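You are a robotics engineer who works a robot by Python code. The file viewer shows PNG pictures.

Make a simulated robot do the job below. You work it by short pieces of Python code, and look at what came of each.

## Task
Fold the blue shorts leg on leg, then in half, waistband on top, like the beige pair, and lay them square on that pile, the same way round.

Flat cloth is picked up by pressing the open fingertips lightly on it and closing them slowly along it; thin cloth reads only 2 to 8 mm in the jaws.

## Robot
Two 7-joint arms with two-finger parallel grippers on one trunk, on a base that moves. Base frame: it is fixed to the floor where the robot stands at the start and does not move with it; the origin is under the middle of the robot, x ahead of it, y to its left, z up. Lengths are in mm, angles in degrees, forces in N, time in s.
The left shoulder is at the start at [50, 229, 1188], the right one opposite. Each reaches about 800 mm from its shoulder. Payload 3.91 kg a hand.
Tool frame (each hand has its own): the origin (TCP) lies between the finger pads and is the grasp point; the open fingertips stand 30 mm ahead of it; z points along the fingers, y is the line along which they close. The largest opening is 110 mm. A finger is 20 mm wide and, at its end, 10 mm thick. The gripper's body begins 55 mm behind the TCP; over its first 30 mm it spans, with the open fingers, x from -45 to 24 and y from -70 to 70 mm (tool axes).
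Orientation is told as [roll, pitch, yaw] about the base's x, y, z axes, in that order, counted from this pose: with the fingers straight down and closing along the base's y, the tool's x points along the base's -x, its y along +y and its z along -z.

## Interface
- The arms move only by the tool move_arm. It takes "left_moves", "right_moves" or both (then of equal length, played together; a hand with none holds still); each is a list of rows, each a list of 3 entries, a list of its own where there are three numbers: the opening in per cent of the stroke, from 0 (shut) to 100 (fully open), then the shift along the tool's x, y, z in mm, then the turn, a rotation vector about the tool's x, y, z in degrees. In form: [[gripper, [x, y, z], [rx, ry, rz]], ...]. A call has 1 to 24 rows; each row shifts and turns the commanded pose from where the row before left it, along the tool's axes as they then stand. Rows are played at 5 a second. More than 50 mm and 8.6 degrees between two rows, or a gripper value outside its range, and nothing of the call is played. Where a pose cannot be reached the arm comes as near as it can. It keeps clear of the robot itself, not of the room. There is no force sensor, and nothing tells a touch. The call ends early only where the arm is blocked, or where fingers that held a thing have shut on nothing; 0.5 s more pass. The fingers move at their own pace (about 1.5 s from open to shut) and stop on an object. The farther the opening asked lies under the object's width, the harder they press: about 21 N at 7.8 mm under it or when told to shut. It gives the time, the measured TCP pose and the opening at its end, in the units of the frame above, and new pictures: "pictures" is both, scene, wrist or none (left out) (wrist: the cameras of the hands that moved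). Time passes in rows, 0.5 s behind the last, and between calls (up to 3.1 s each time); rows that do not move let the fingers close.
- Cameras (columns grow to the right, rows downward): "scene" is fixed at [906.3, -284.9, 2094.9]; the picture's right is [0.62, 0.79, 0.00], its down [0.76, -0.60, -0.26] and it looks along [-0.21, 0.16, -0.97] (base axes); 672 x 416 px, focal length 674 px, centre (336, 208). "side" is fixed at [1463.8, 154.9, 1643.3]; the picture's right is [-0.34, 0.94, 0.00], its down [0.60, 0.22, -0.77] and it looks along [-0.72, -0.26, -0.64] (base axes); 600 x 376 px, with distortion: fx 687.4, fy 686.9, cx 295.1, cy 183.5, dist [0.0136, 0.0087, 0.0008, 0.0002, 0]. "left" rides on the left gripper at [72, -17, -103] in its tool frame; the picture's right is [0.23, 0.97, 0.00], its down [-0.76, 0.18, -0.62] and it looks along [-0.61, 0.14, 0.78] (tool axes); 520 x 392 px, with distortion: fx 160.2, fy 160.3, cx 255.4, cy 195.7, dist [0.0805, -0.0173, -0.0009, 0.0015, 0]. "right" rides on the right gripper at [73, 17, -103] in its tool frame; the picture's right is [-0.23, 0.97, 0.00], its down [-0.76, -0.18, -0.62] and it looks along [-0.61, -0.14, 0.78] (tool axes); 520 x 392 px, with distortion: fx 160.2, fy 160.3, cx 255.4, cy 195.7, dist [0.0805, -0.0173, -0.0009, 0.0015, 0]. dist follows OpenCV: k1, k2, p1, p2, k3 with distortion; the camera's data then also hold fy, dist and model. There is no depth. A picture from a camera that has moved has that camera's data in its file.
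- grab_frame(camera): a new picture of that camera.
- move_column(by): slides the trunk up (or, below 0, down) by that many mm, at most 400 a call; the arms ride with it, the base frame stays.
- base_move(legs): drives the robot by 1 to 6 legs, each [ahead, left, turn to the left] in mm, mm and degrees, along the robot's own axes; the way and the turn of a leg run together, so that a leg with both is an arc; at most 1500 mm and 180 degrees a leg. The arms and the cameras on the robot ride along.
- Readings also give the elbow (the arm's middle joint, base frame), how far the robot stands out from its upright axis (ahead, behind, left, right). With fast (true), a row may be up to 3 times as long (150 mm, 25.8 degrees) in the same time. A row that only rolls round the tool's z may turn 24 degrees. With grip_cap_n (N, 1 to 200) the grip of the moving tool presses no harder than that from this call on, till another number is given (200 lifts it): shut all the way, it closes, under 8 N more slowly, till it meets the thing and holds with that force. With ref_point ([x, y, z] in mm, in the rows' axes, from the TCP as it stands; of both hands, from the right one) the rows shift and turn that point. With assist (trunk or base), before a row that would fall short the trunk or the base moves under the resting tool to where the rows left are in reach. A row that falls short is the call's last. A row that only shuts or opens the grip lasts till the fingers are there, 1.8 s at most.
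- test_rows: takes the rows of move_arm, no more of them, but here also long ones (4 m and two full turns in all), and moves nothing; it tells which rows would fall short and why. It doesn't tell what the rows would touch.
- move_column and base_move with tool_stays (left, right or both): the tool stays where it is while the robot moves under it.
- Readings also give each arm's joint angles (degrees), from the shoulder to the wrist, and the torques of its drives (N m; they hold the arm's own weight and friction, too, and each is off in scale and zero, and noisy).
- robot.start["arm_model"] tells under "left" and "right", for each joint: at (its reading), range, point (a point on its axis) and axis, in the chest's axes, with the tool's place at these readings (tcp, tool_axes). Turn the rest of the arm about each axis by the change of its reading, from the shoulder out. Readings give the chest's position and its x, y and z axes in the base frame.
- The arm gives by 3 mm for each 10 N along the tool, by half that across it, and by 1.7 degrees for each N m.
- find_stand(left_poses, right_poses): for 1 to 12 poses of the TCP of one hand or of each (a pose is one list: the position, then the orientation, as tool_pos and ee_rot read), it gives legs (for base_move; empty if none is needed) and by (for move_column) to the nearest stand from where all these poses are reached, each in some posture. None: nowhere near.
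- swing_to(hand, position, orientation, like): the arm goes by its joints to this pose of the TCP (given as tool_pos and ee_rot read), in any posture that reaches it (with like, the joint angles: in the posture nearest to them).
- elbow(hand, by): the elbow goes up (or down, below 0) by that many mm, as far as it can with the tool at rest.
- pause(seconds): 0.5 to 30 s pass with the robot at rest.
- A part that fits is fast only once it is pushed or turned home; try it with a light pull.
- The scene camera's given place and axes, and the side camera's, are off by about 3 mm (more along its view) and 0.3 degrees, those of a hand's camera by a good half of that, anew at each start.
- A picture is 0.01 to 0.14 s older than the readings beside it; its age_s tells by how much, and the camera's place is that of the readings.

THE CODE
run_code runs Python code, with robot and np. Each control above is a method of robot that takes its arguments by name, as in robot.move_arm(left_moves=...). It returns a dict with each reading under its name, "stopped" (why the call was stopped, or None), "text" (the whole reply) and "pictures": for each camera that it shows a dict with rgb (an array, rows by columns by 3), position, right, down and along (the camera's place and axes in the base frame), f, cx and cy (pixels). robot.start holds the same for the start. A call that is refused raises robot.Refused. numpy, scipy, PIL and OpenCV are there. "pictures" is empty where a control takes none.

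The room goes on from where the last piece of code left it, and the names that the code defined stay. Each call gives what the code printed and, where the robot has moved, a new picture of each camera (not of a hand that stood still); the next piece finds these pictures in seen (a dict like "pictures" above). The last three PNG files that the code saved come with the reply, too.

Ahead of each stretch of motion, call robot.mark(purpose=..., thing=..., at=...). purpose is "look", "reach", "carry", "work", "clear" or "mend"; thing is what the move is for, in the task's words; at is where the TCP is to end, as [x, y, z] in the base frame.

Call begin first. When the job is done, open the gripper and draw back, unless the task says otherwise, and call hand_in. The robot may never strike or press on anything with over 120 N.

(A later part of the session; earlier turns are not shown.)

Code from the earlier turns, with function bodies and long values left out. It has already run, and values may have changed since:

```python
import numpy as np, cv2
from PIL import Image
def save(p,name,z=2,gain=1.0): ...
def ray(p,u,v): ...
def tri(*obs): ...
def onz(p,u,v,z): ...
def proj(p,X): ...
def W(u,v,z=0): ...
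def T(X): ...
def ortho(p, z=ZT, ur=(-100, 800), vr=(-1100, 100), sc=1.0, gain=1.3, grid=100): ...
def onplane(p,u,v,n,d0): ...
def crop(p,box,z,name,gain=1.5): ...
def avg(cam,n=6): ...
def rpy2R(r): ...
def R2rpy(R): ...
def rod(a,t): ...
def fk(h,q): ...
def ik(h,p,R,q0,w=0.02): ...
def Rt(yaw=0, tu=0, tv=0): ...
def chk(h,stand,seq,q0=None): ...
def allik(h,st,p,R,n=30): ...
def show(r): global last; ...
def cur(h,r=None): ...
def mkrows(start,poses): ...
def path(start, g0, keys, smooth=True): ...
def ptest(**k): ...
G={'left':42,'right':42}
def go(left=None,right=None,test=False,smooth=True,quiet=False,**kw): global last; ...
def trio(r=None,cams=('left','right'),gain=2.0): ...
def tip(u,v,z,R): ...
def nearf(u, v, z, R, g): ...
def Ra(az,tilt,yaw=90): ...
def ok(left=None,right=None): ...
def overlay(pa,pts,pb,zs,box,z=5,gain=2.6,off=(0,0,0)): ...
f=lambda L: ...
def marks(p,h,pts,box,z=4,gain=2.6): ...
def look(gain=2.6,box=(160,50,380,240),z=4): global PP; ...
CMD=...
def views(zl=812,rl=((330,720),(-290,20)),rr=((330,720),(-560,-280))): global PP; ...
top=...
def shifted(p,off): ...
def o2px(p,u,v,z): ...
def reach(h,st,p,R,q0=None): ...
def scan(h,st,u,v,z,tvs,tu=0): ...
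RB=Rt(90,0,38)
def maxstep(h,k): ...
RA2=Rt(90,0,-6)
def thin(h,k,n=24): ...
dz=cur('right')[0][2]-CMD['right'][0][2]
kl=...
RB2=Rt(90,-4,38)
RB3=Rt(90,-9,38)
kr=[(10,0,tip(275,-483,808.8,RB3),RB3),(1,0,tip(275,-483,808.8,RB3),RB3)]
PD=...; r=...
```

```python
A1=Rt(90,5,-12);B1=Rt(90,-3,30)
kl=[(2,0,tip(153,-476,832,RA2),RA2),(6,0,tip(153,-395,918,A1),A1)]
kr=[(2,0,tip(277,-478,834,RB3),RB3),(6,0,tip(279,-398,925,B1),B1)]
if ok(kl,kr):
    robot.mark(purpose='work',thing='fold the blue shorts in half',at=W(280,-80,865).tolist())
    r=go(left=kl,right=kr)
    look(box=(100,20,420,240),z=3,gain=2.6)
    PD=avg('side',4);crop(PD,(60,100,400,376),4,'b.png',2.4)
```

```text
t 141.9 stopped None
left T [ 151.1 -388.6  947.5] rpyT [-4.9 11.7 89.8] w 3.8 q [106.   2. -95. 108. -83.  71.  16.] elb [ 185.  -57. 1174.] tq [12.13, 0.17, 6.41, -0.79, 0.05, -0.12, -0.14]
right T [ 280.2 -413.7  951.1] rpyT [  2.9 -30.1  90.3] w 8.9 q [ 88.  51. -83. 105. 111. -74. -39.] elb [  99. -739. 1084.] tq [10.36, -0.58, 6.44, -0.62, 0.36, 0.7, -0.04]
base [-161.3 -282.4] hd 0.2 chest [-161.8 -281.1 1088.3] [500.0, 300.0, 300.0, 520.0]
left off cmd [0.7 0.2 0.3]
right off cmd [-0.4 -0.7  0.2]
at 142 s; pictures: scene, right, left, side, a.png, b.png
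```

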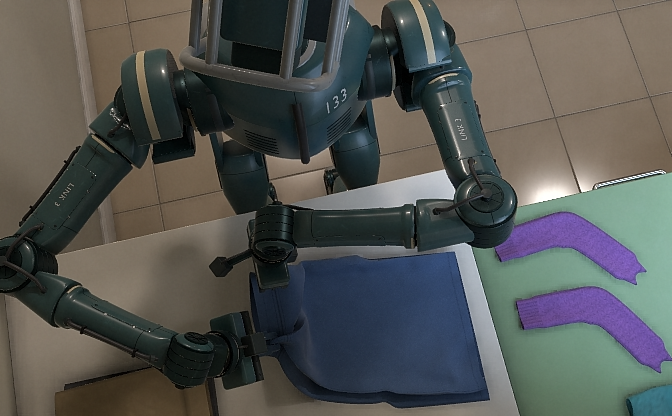

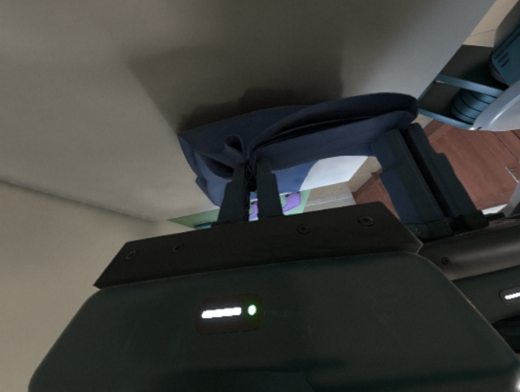

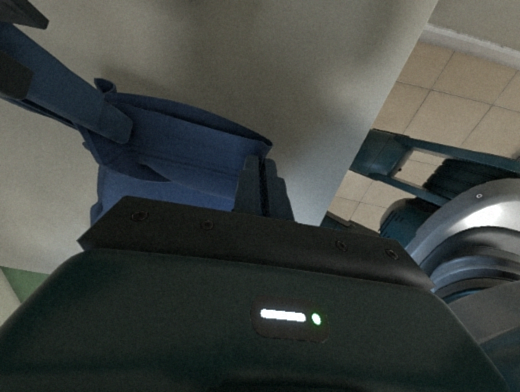

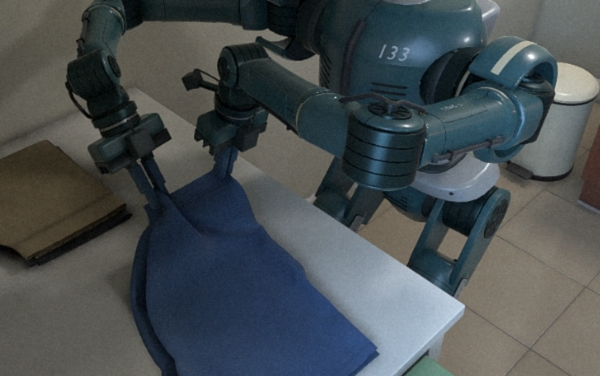

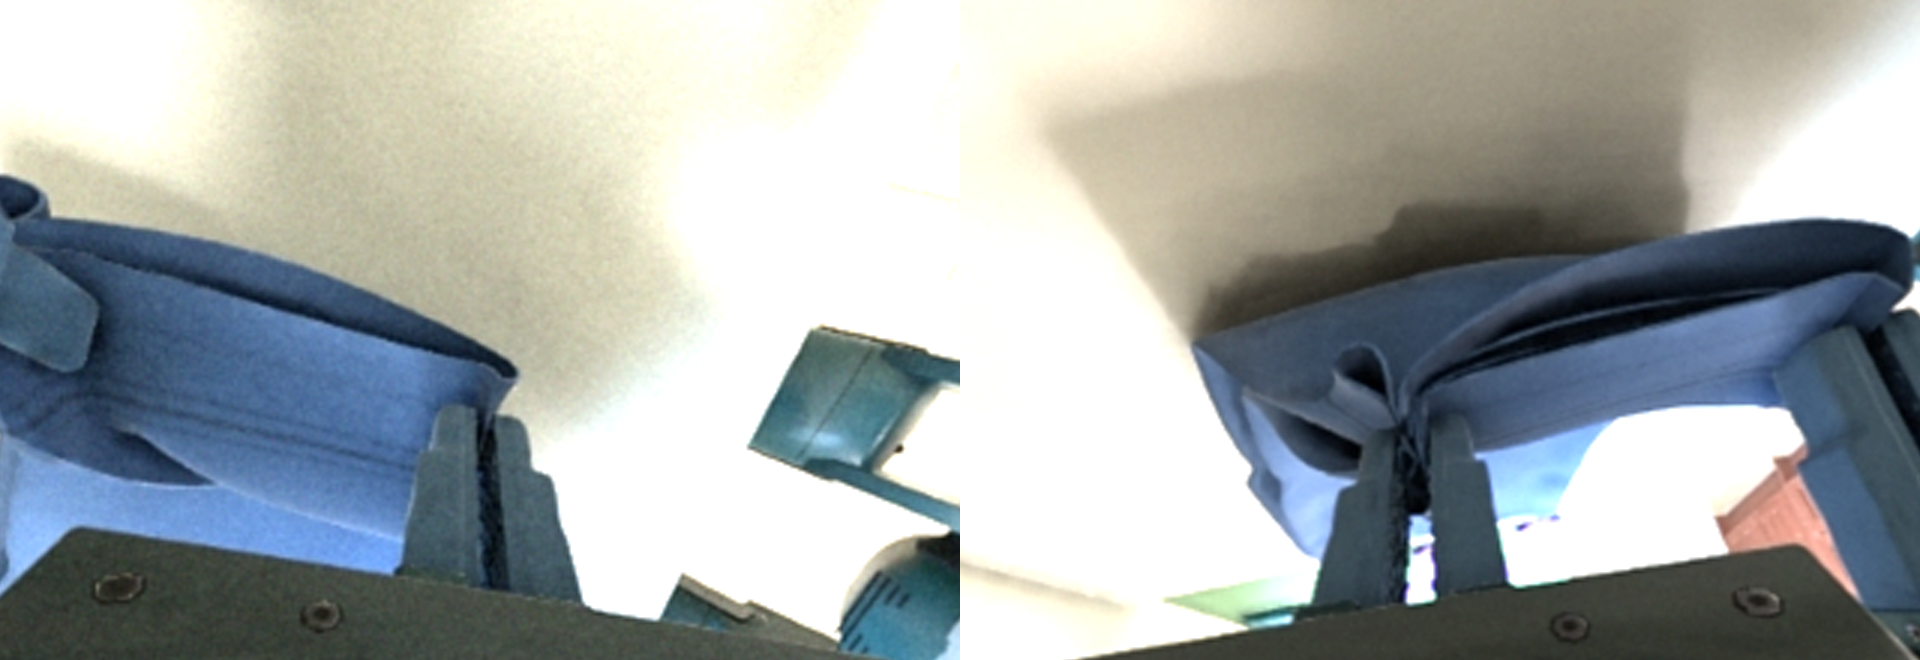

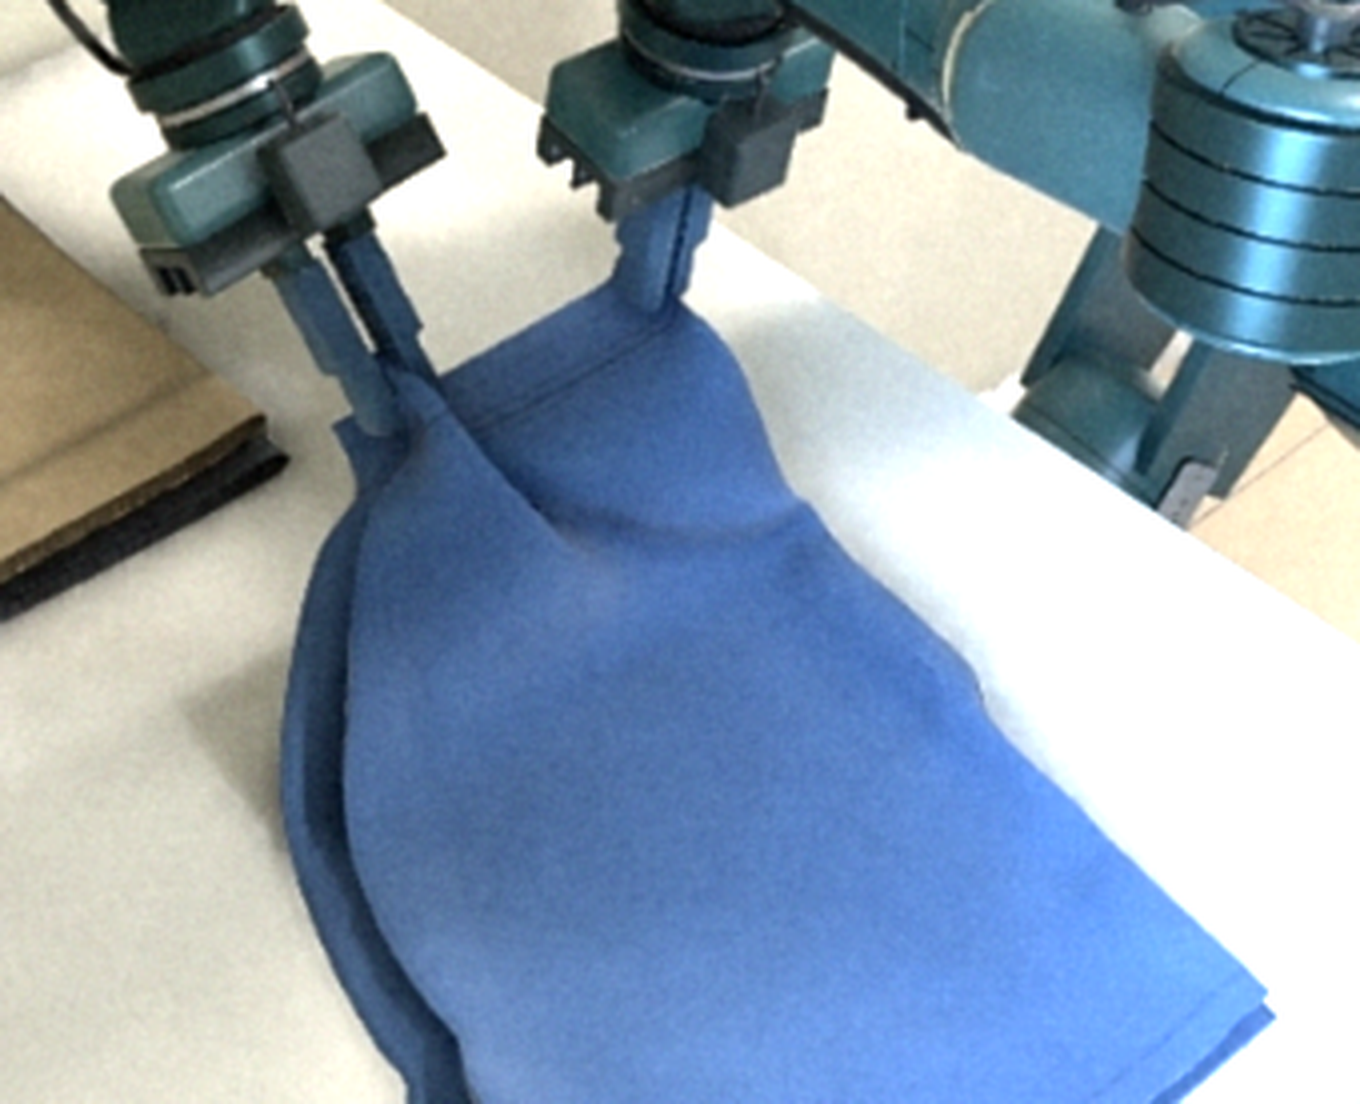

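```python
A2=Rt(90,8,-35);B2=Rt(90,3,10);A3=Rt(90,8,-50);B3=Rt(90,10,2)
kl=[(8,0,tip(155,-275,1018,A2),A2),(7,0,tip(158,-175,935,A3),A3)]
kr=[(8,0,tip(282,-278,1026,B2),B2),(7,0,tip(286,-175,942,B3),B3)]
if ok(kl,kr):
    r=go(left=kl,right=kr)
    look(box=(100,20,420,240),z=3,gain=2.4)
    PS=top();PD=avg('side',4);crop(PD,(60,60,460,376),3,'b.png',2.4)
```

```text
t 145.6 stopped None
left T [ 155.1 -151.6  954. ] rpyT [-8.  50.2 90.4] w 3.8 q [ 80.  78. -82. 140. -73.  42. -33.] elb [ -31.  249. 1075.] tq [6.13, -0.46, 4.28, 2.82, 0.56, -0.28, -0.1]
right T [ 280.  -176.8  970. ] rpyT [-9.8 -2.2 90. ] w 8.4 q [105.  -2. -95.  81.  96. -84.  -7.] elb [ 188. -478. 1167.] tq [12.37, 2.0, 5.08, -3.46, -1.59, 0.06, 0.01]
base [-161.3 -282.4] hd 0.2 chest [-161.6 -281.1 1087.6] [490.0, 300.0, 590.0, 300.0]
left off cmd [ 1.3  0.6 -0.1]
right off cmd [-0.8 -0.8 -1.5]
at 146 s; pictures: scene, right, left, side, a.png, c.png, b.png
```

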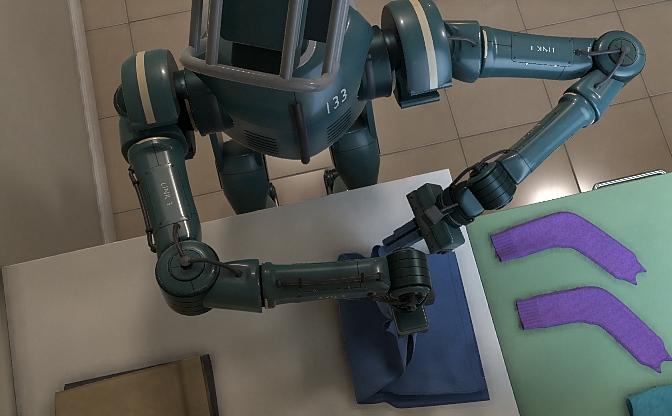

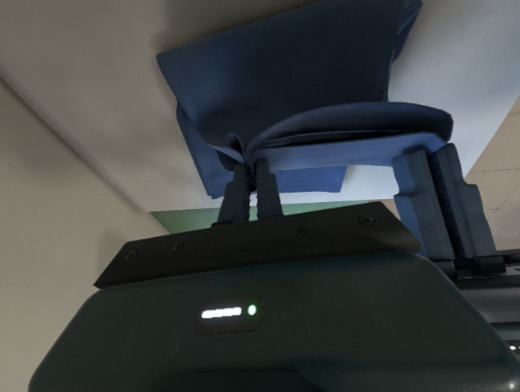

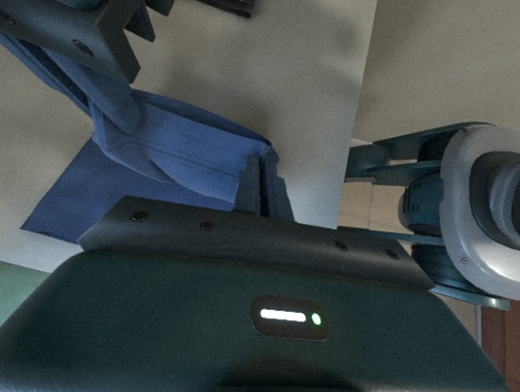

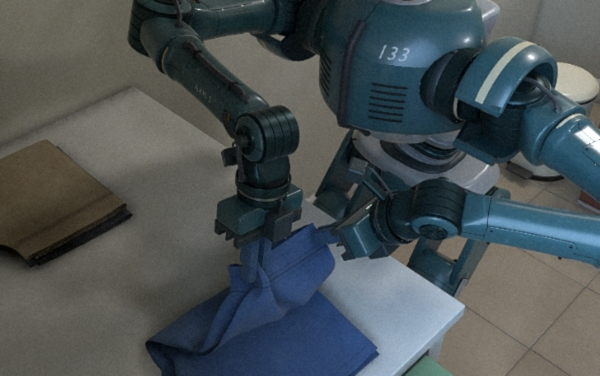

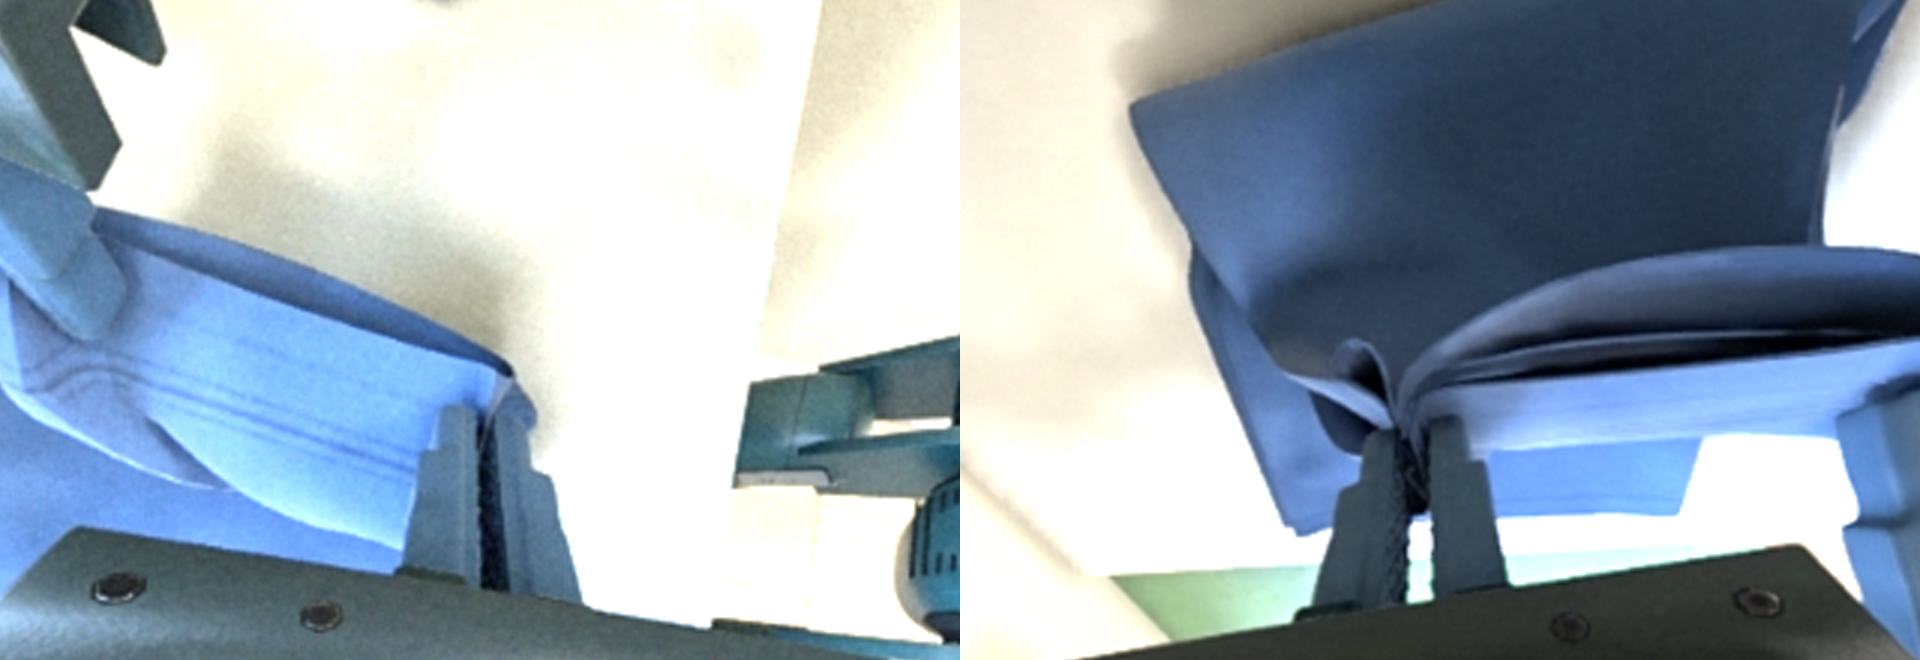

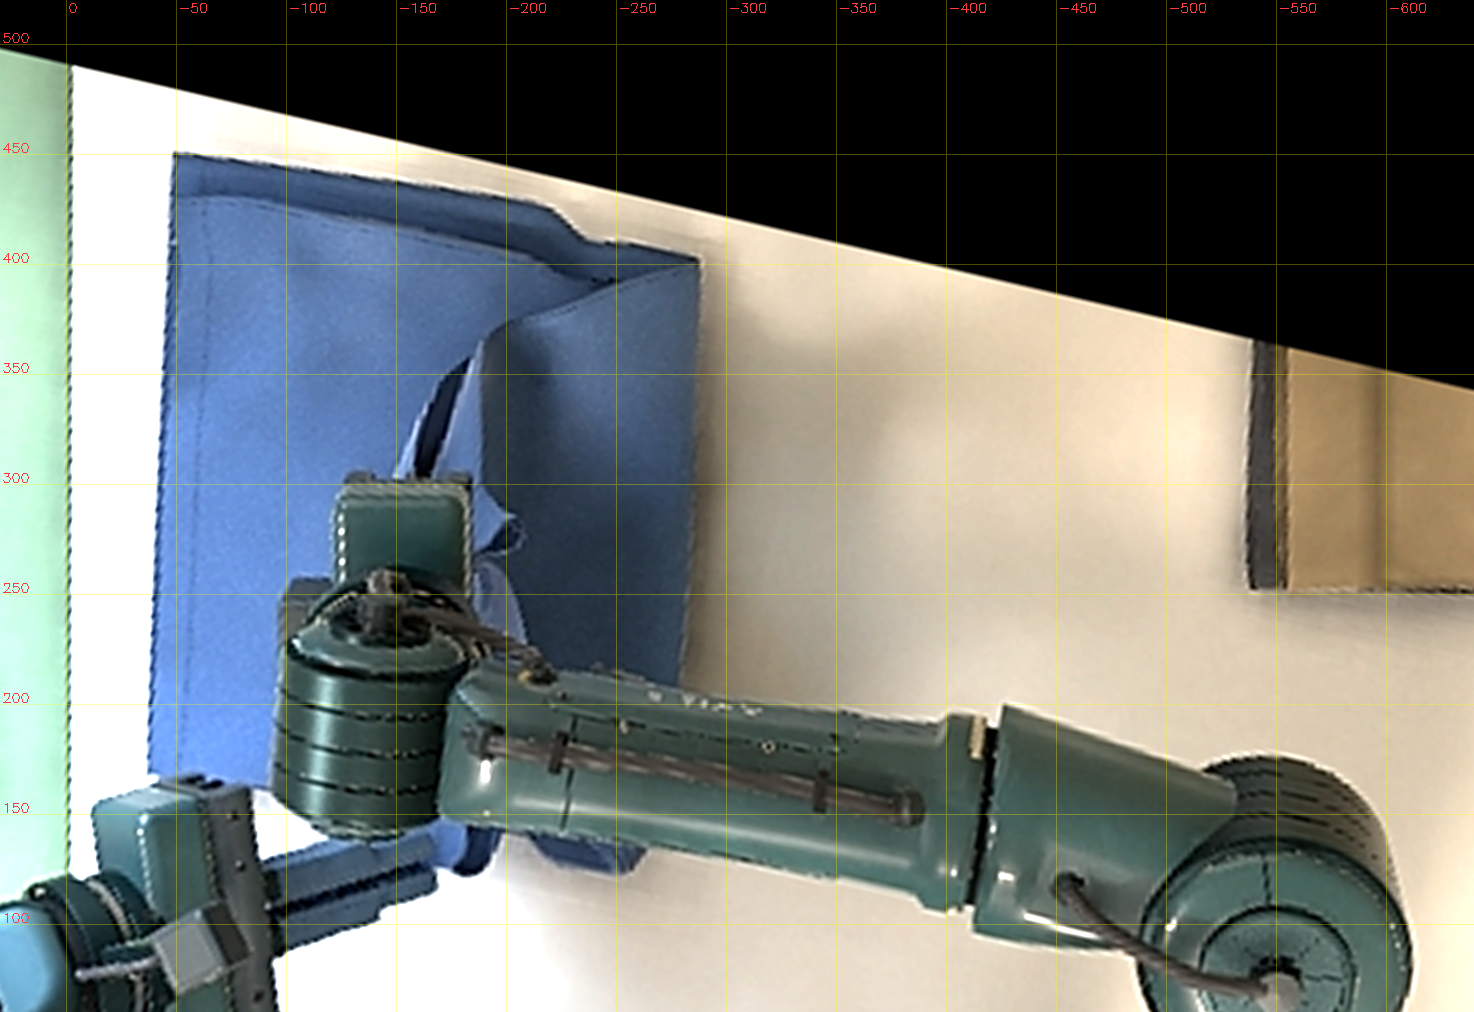

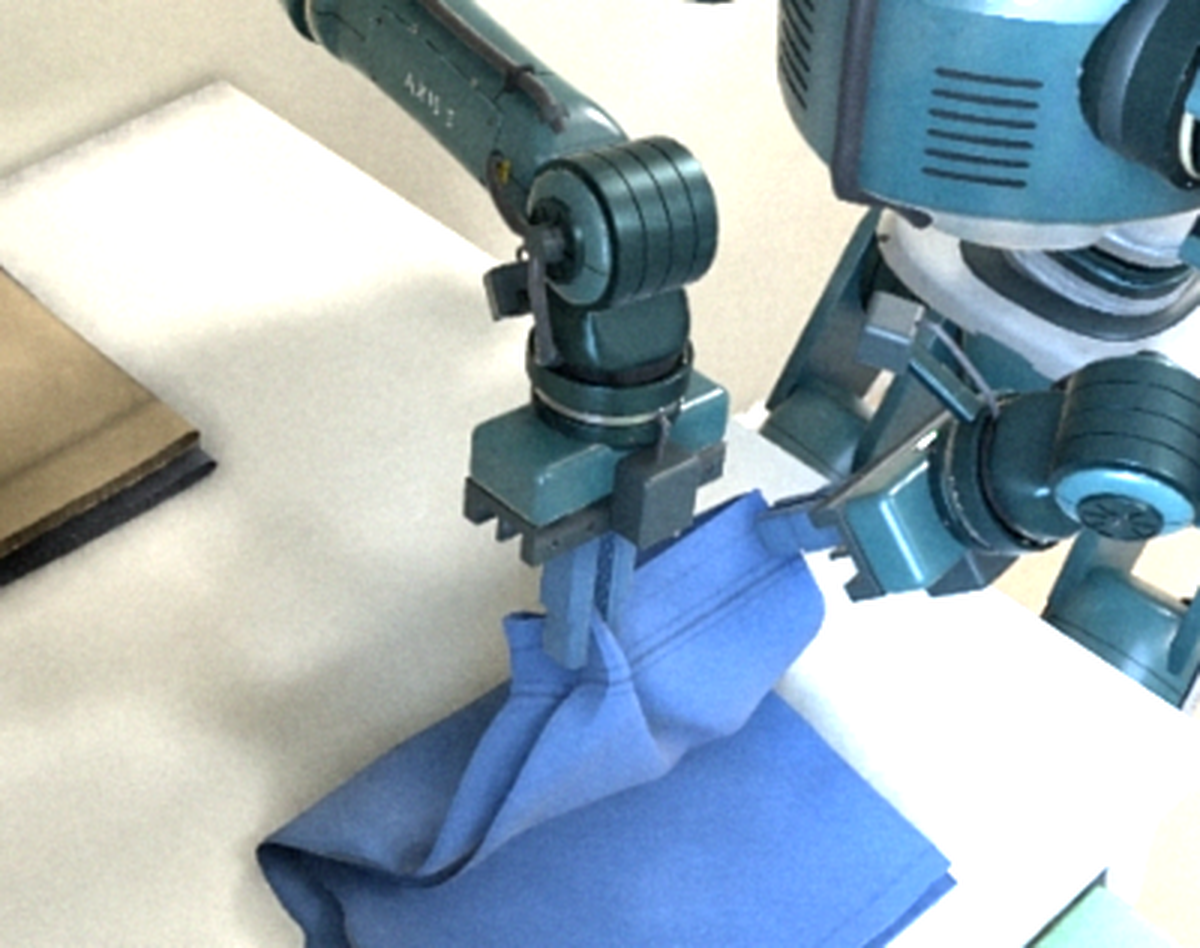

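```python
for tvl in(-65,-80,-90):
    A4=Rt(90,6,tvl);print('L',tvl,ok([(7,0,tip(160,-105,858,A4),A4)]))
for tu,tv in[(10,0),(15,-5),(20,-10),(25,-15),(30,-20)]:
    B4=Rt(90,tu,tv);A4=Rt(90,6,-70);print('R',tu,tv,ok([(7,0,tip(160,-105,856,A4),A4)],[(7,0,tip(289,-112,854,B4),B4)]))
```

```text
L -65 True
L -80 True
L -90 True
R 10 0 True
R 15 -5 True
R 20 -10 True
right hand would fall short: row 7 (row 7: joint 2 at its end (1 is at the shoulder); short by 7.0 mm and 1.0 degrees; no clear posture reaches the last pose from here; it does with the base 0.0 mm ahead and 100.0 to the left; it does with the tool turned by [27.0, 13.0, 3.0] degrees about the base axes; with assist the robot looks for a place from which the rows are in reach)
R 25 -15 False
right hand would fall short: row 7 (row 7: joint 2 at its end (1 is at the shoulder); short by 16.0 mm and 4.0 degrees; no clear posture reaches the last pose from here; it does with the base -71.0 mm ahead and 71.0 to the left; it does with the tool turned by [27.0, 14.0, 3.0] degrees about the base axes; with assist the robot looks for a place from which the rows are in reach)
R 30 -20 False
at 146 s; pictures: scene, side
```

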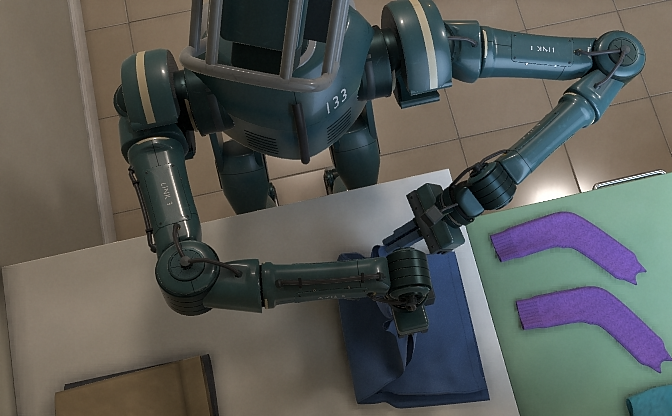

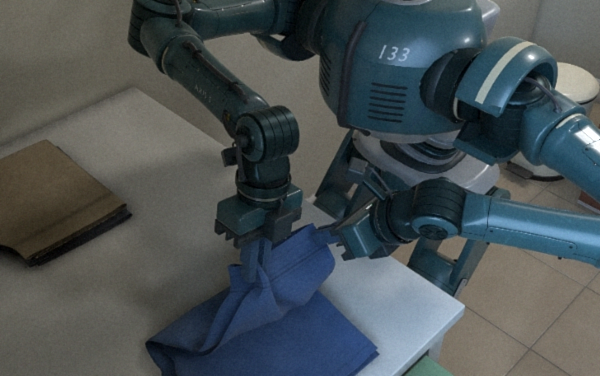

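```python
print(CMD, G)
top()
look()
```

```text
{'left': (array([ 153.8, -152.2,  954.1]), array([[-0. , -1. ,  0.1],
       [-0.6, -0.1, -0.8],
       [ 0.8, -0.1, -0.6]])), 'right': (array([ 280.8, -176. ,  971.5]), array([[-0. , -1. ,  0.2],
       [-1. ,  0. ,  0. ],
       [-0. , -0.2, -1. ]]))} {'left': 0.0, 'right': 0.0}
at 146 s; pictures: c.png, a.png
```

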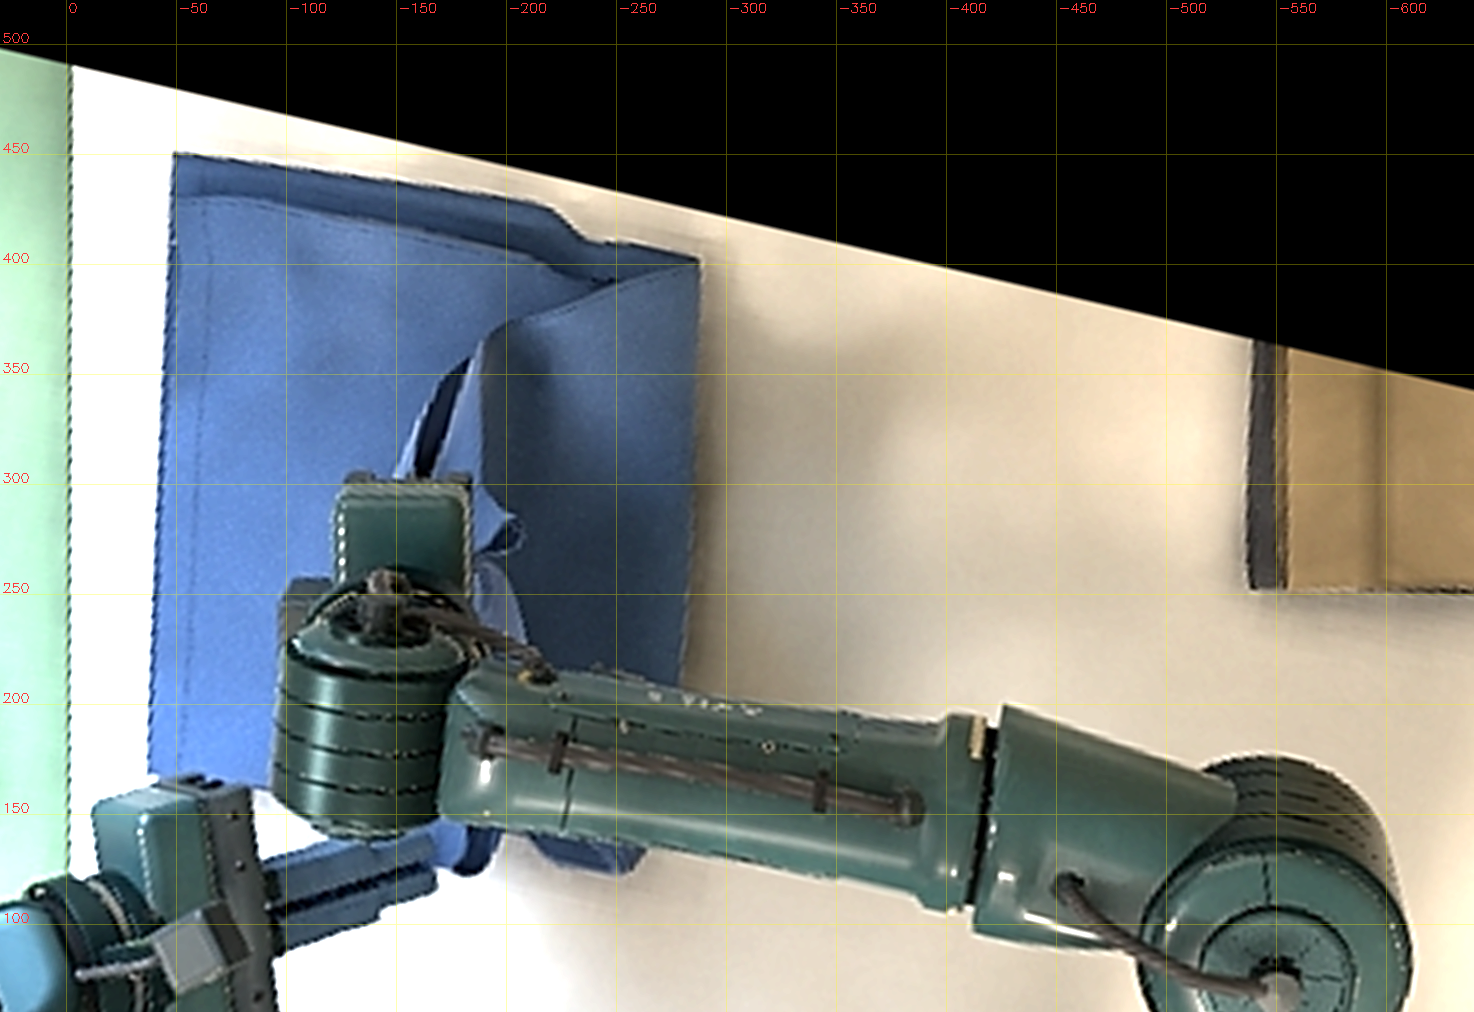

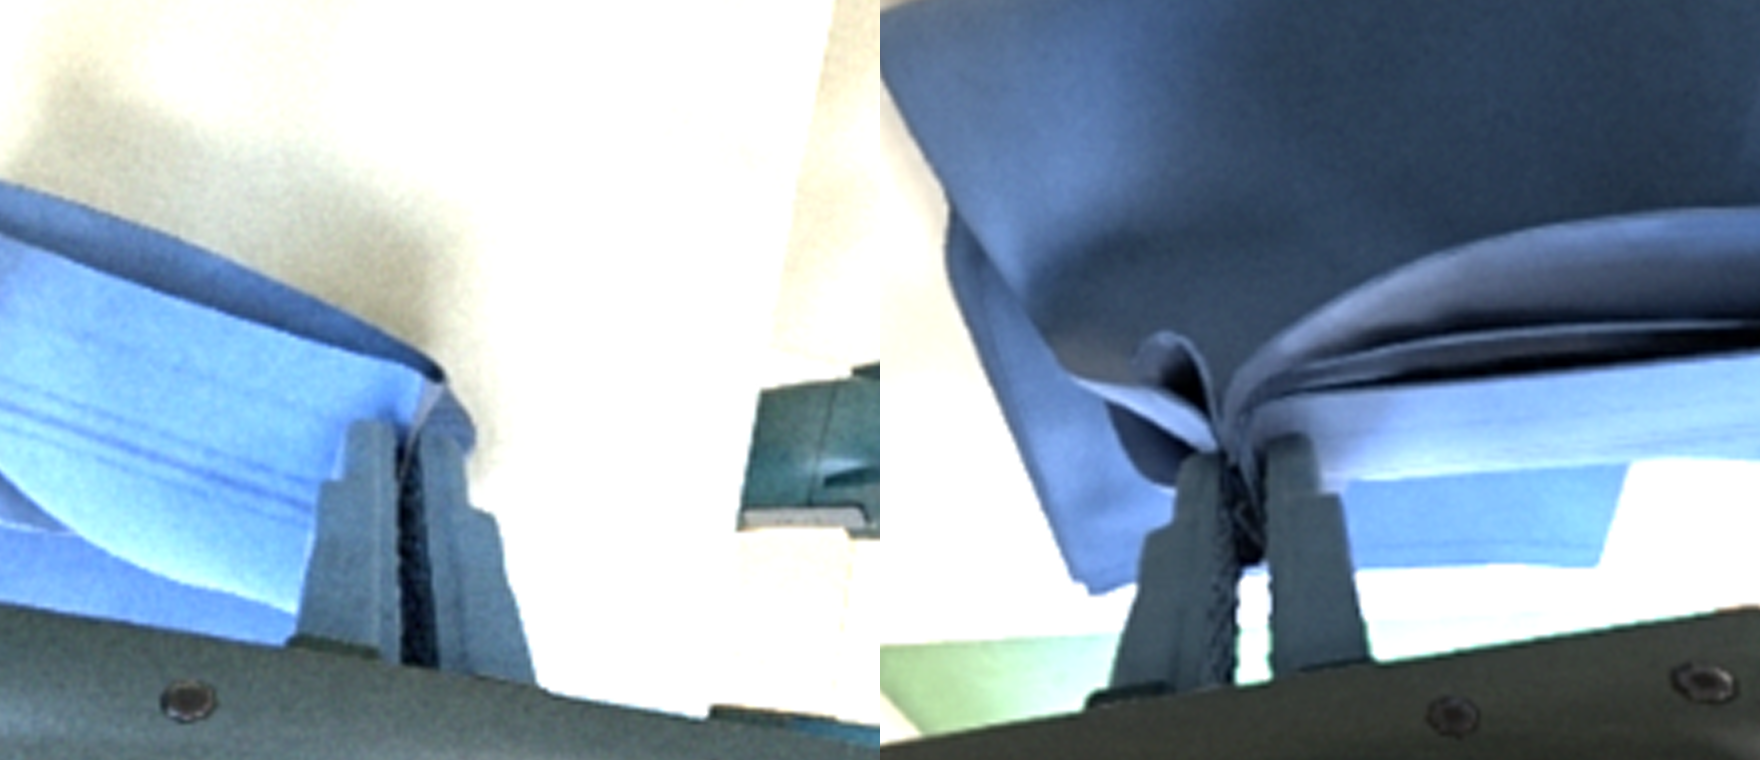

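```python
ps=avg('side',4); crop(ps,(0,100,400,376),4,'b.png',1.8)
Image.fromarray(np.hstack([np.clip(PP[h]['rgb']*1.8,0,255).astype(np.uint8) for h in('left','right')])).resize((2080,784),Image.LANCZOS).save('a.png')
pc=avg('scene',4); crop(pc,(0,0,672,416),2,'c.png',1.5)
show(last)
```

```text
t 145.6 stopped None
left T [ 155.1 -151.6  954. ] rpyT [-8.  50.2 90.4] w 3.8 q [ 80.  78. -82. 140. -73.  42. -33.] elb [ -31.  249. 1075.] tq [6.13, -0.46, 4.28, 2.82, 0.56, -0.28, -0.1]
right T [ 280.  -176.8  970. ] rpyT [-9.8 -2.2 90. ] w 8.4 q [105.  -2. -95.  81.  96. -84.  -7.] elb [ 188. -478. 1167.] tq [12.37, 2.0, 5.08, -3.46, -1.59, 0.06, 0.01]
base [-161.3 -282.4] hd 0.2 chest [-161.6 -281.1 1087.6] [490.0, 300.0, 590.0, 300.0]
at 146 s; pictures: b.png, c.png
```

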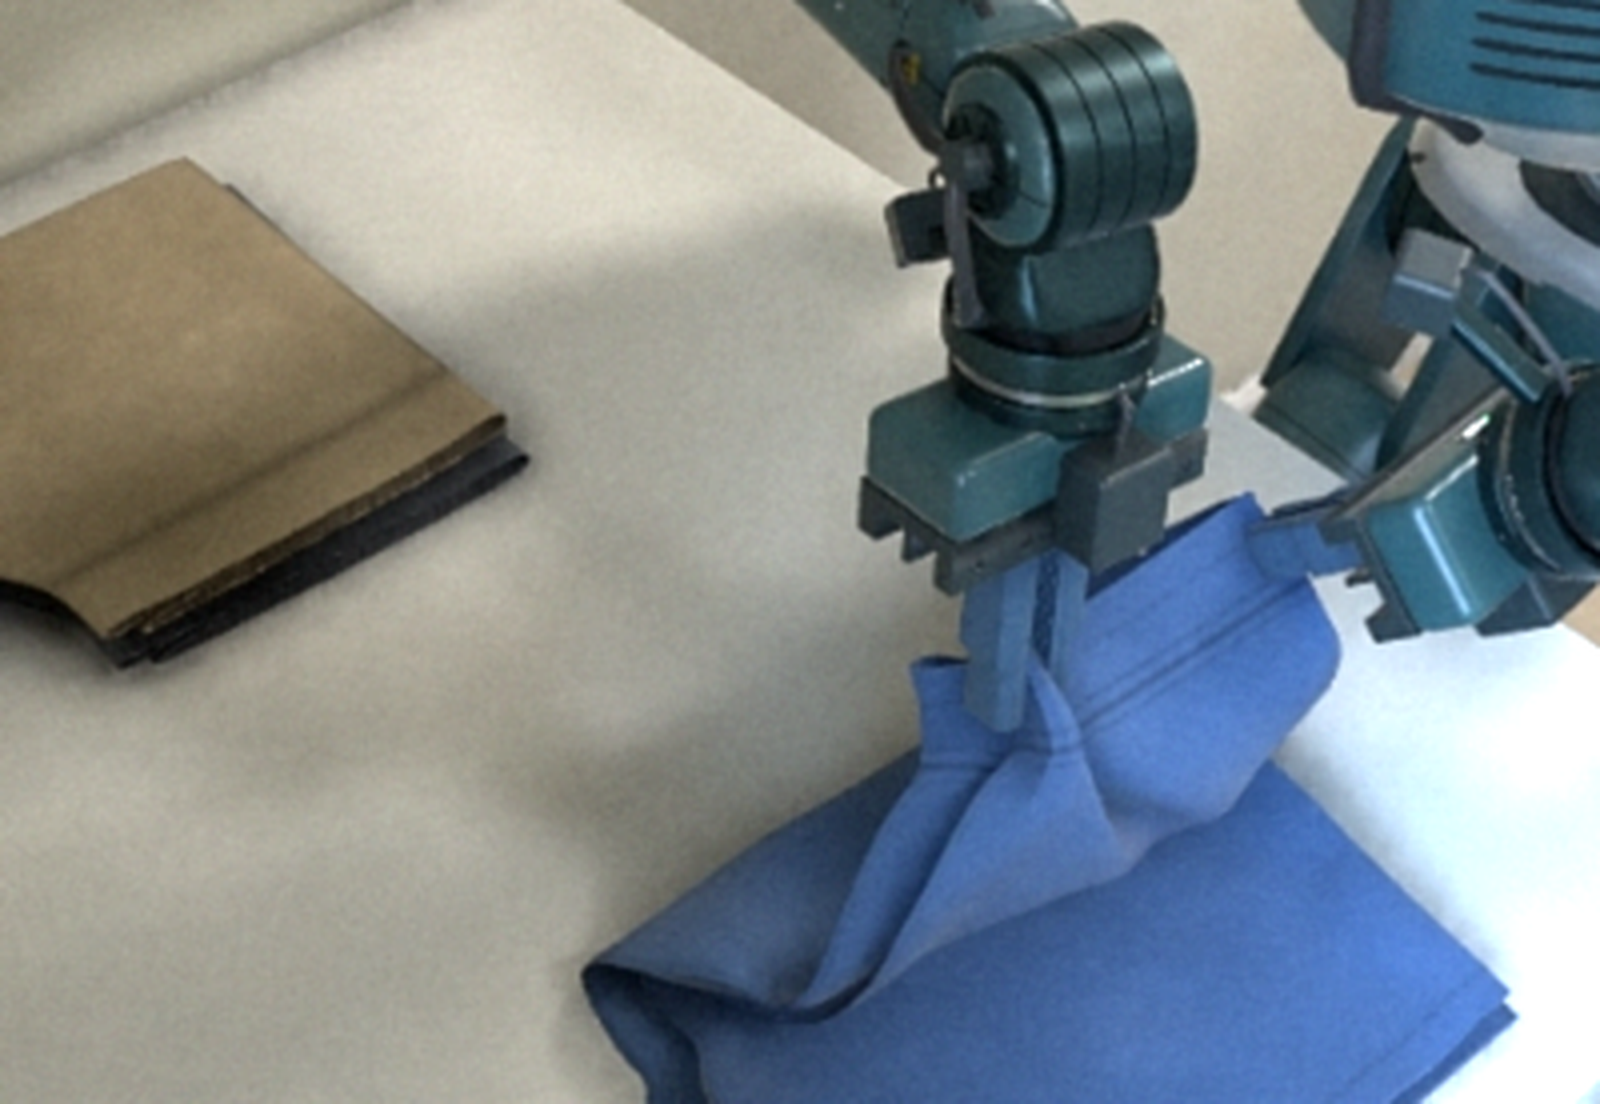

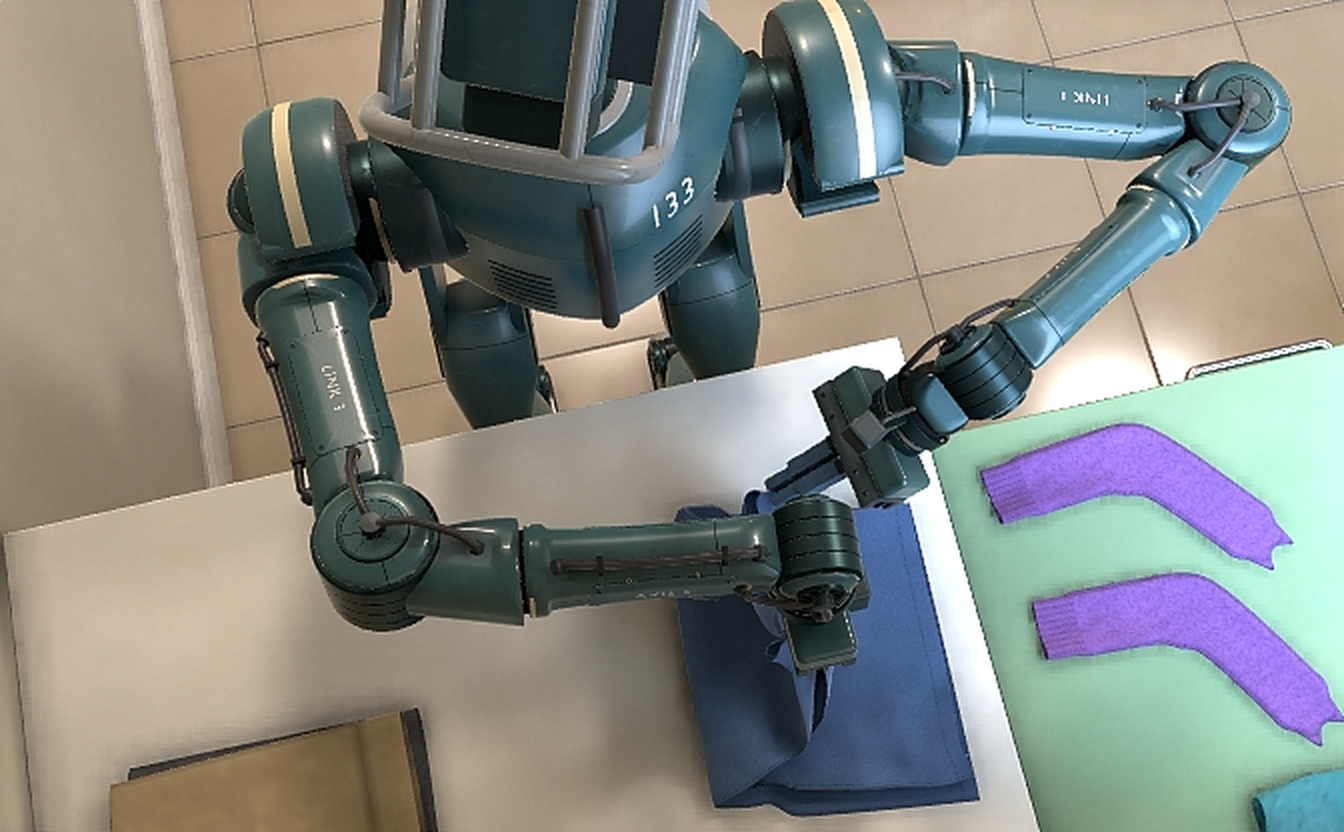

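```python
RL=Rt(90,6,-78);RR=Rt(90,15,-5)
kl=[(7,0,tip(160,-100,858,RL),RL)];kr=[(7,0,tip(289,-105,854,RR),RR)]
print(maxstep('left',kl),maxstep('right',kr))
if ok(kl,kr):
    robot.mark(purpose='work',thing='blue shorts: fold in half, waistband onto the hems',at=list(map(float,W(*kr[-1][2]))))
    go(left=kl,right=kr)
    top(); look(); ps=avg('side',4); crop(ps,(100,150,500,376),4,'b.png',1.8)
```

```text
(np.float64(17.33678170826408), np.float64(4.009668814253866)) (np.float64(16.463174056056143), np.float64(1.2288152831080836))
t 147.6 stopped None
left T [159.6 -70.4 864.4] rpyT [-5.5 77.7 91.4] w 3.8 q [  54.   85.  -90.  117.   -8.   46. -121.] elb [ -78.  256. 1061.] tq [4.79, 4.9, 3.42, 4.45, -0.04, 1.83, -0.1]
right T [ 278.4 -101.9  881.7] rpyT [-14.5   5.1  90.1] w 8.6 q [  98.  -22. -104.   61.   89.  -82.   -7.] elb [ 167. -374. 1120.] tq [11.9, 4.47, 3.16, -4.07, -2.58, 0.11, -0.03]
base [-161.3 -282.4] hd 0.2 chest [-161.7 -281.2 1087.6] [480.0, 300.0, 600.0, 300.0]
left off cmd [2.7 0.5 0.2]
right off cmd [-2.9  0.5 -1.2]
at 148 s; pictures: scene, right, left, side, c.png, a.png, b.png
```

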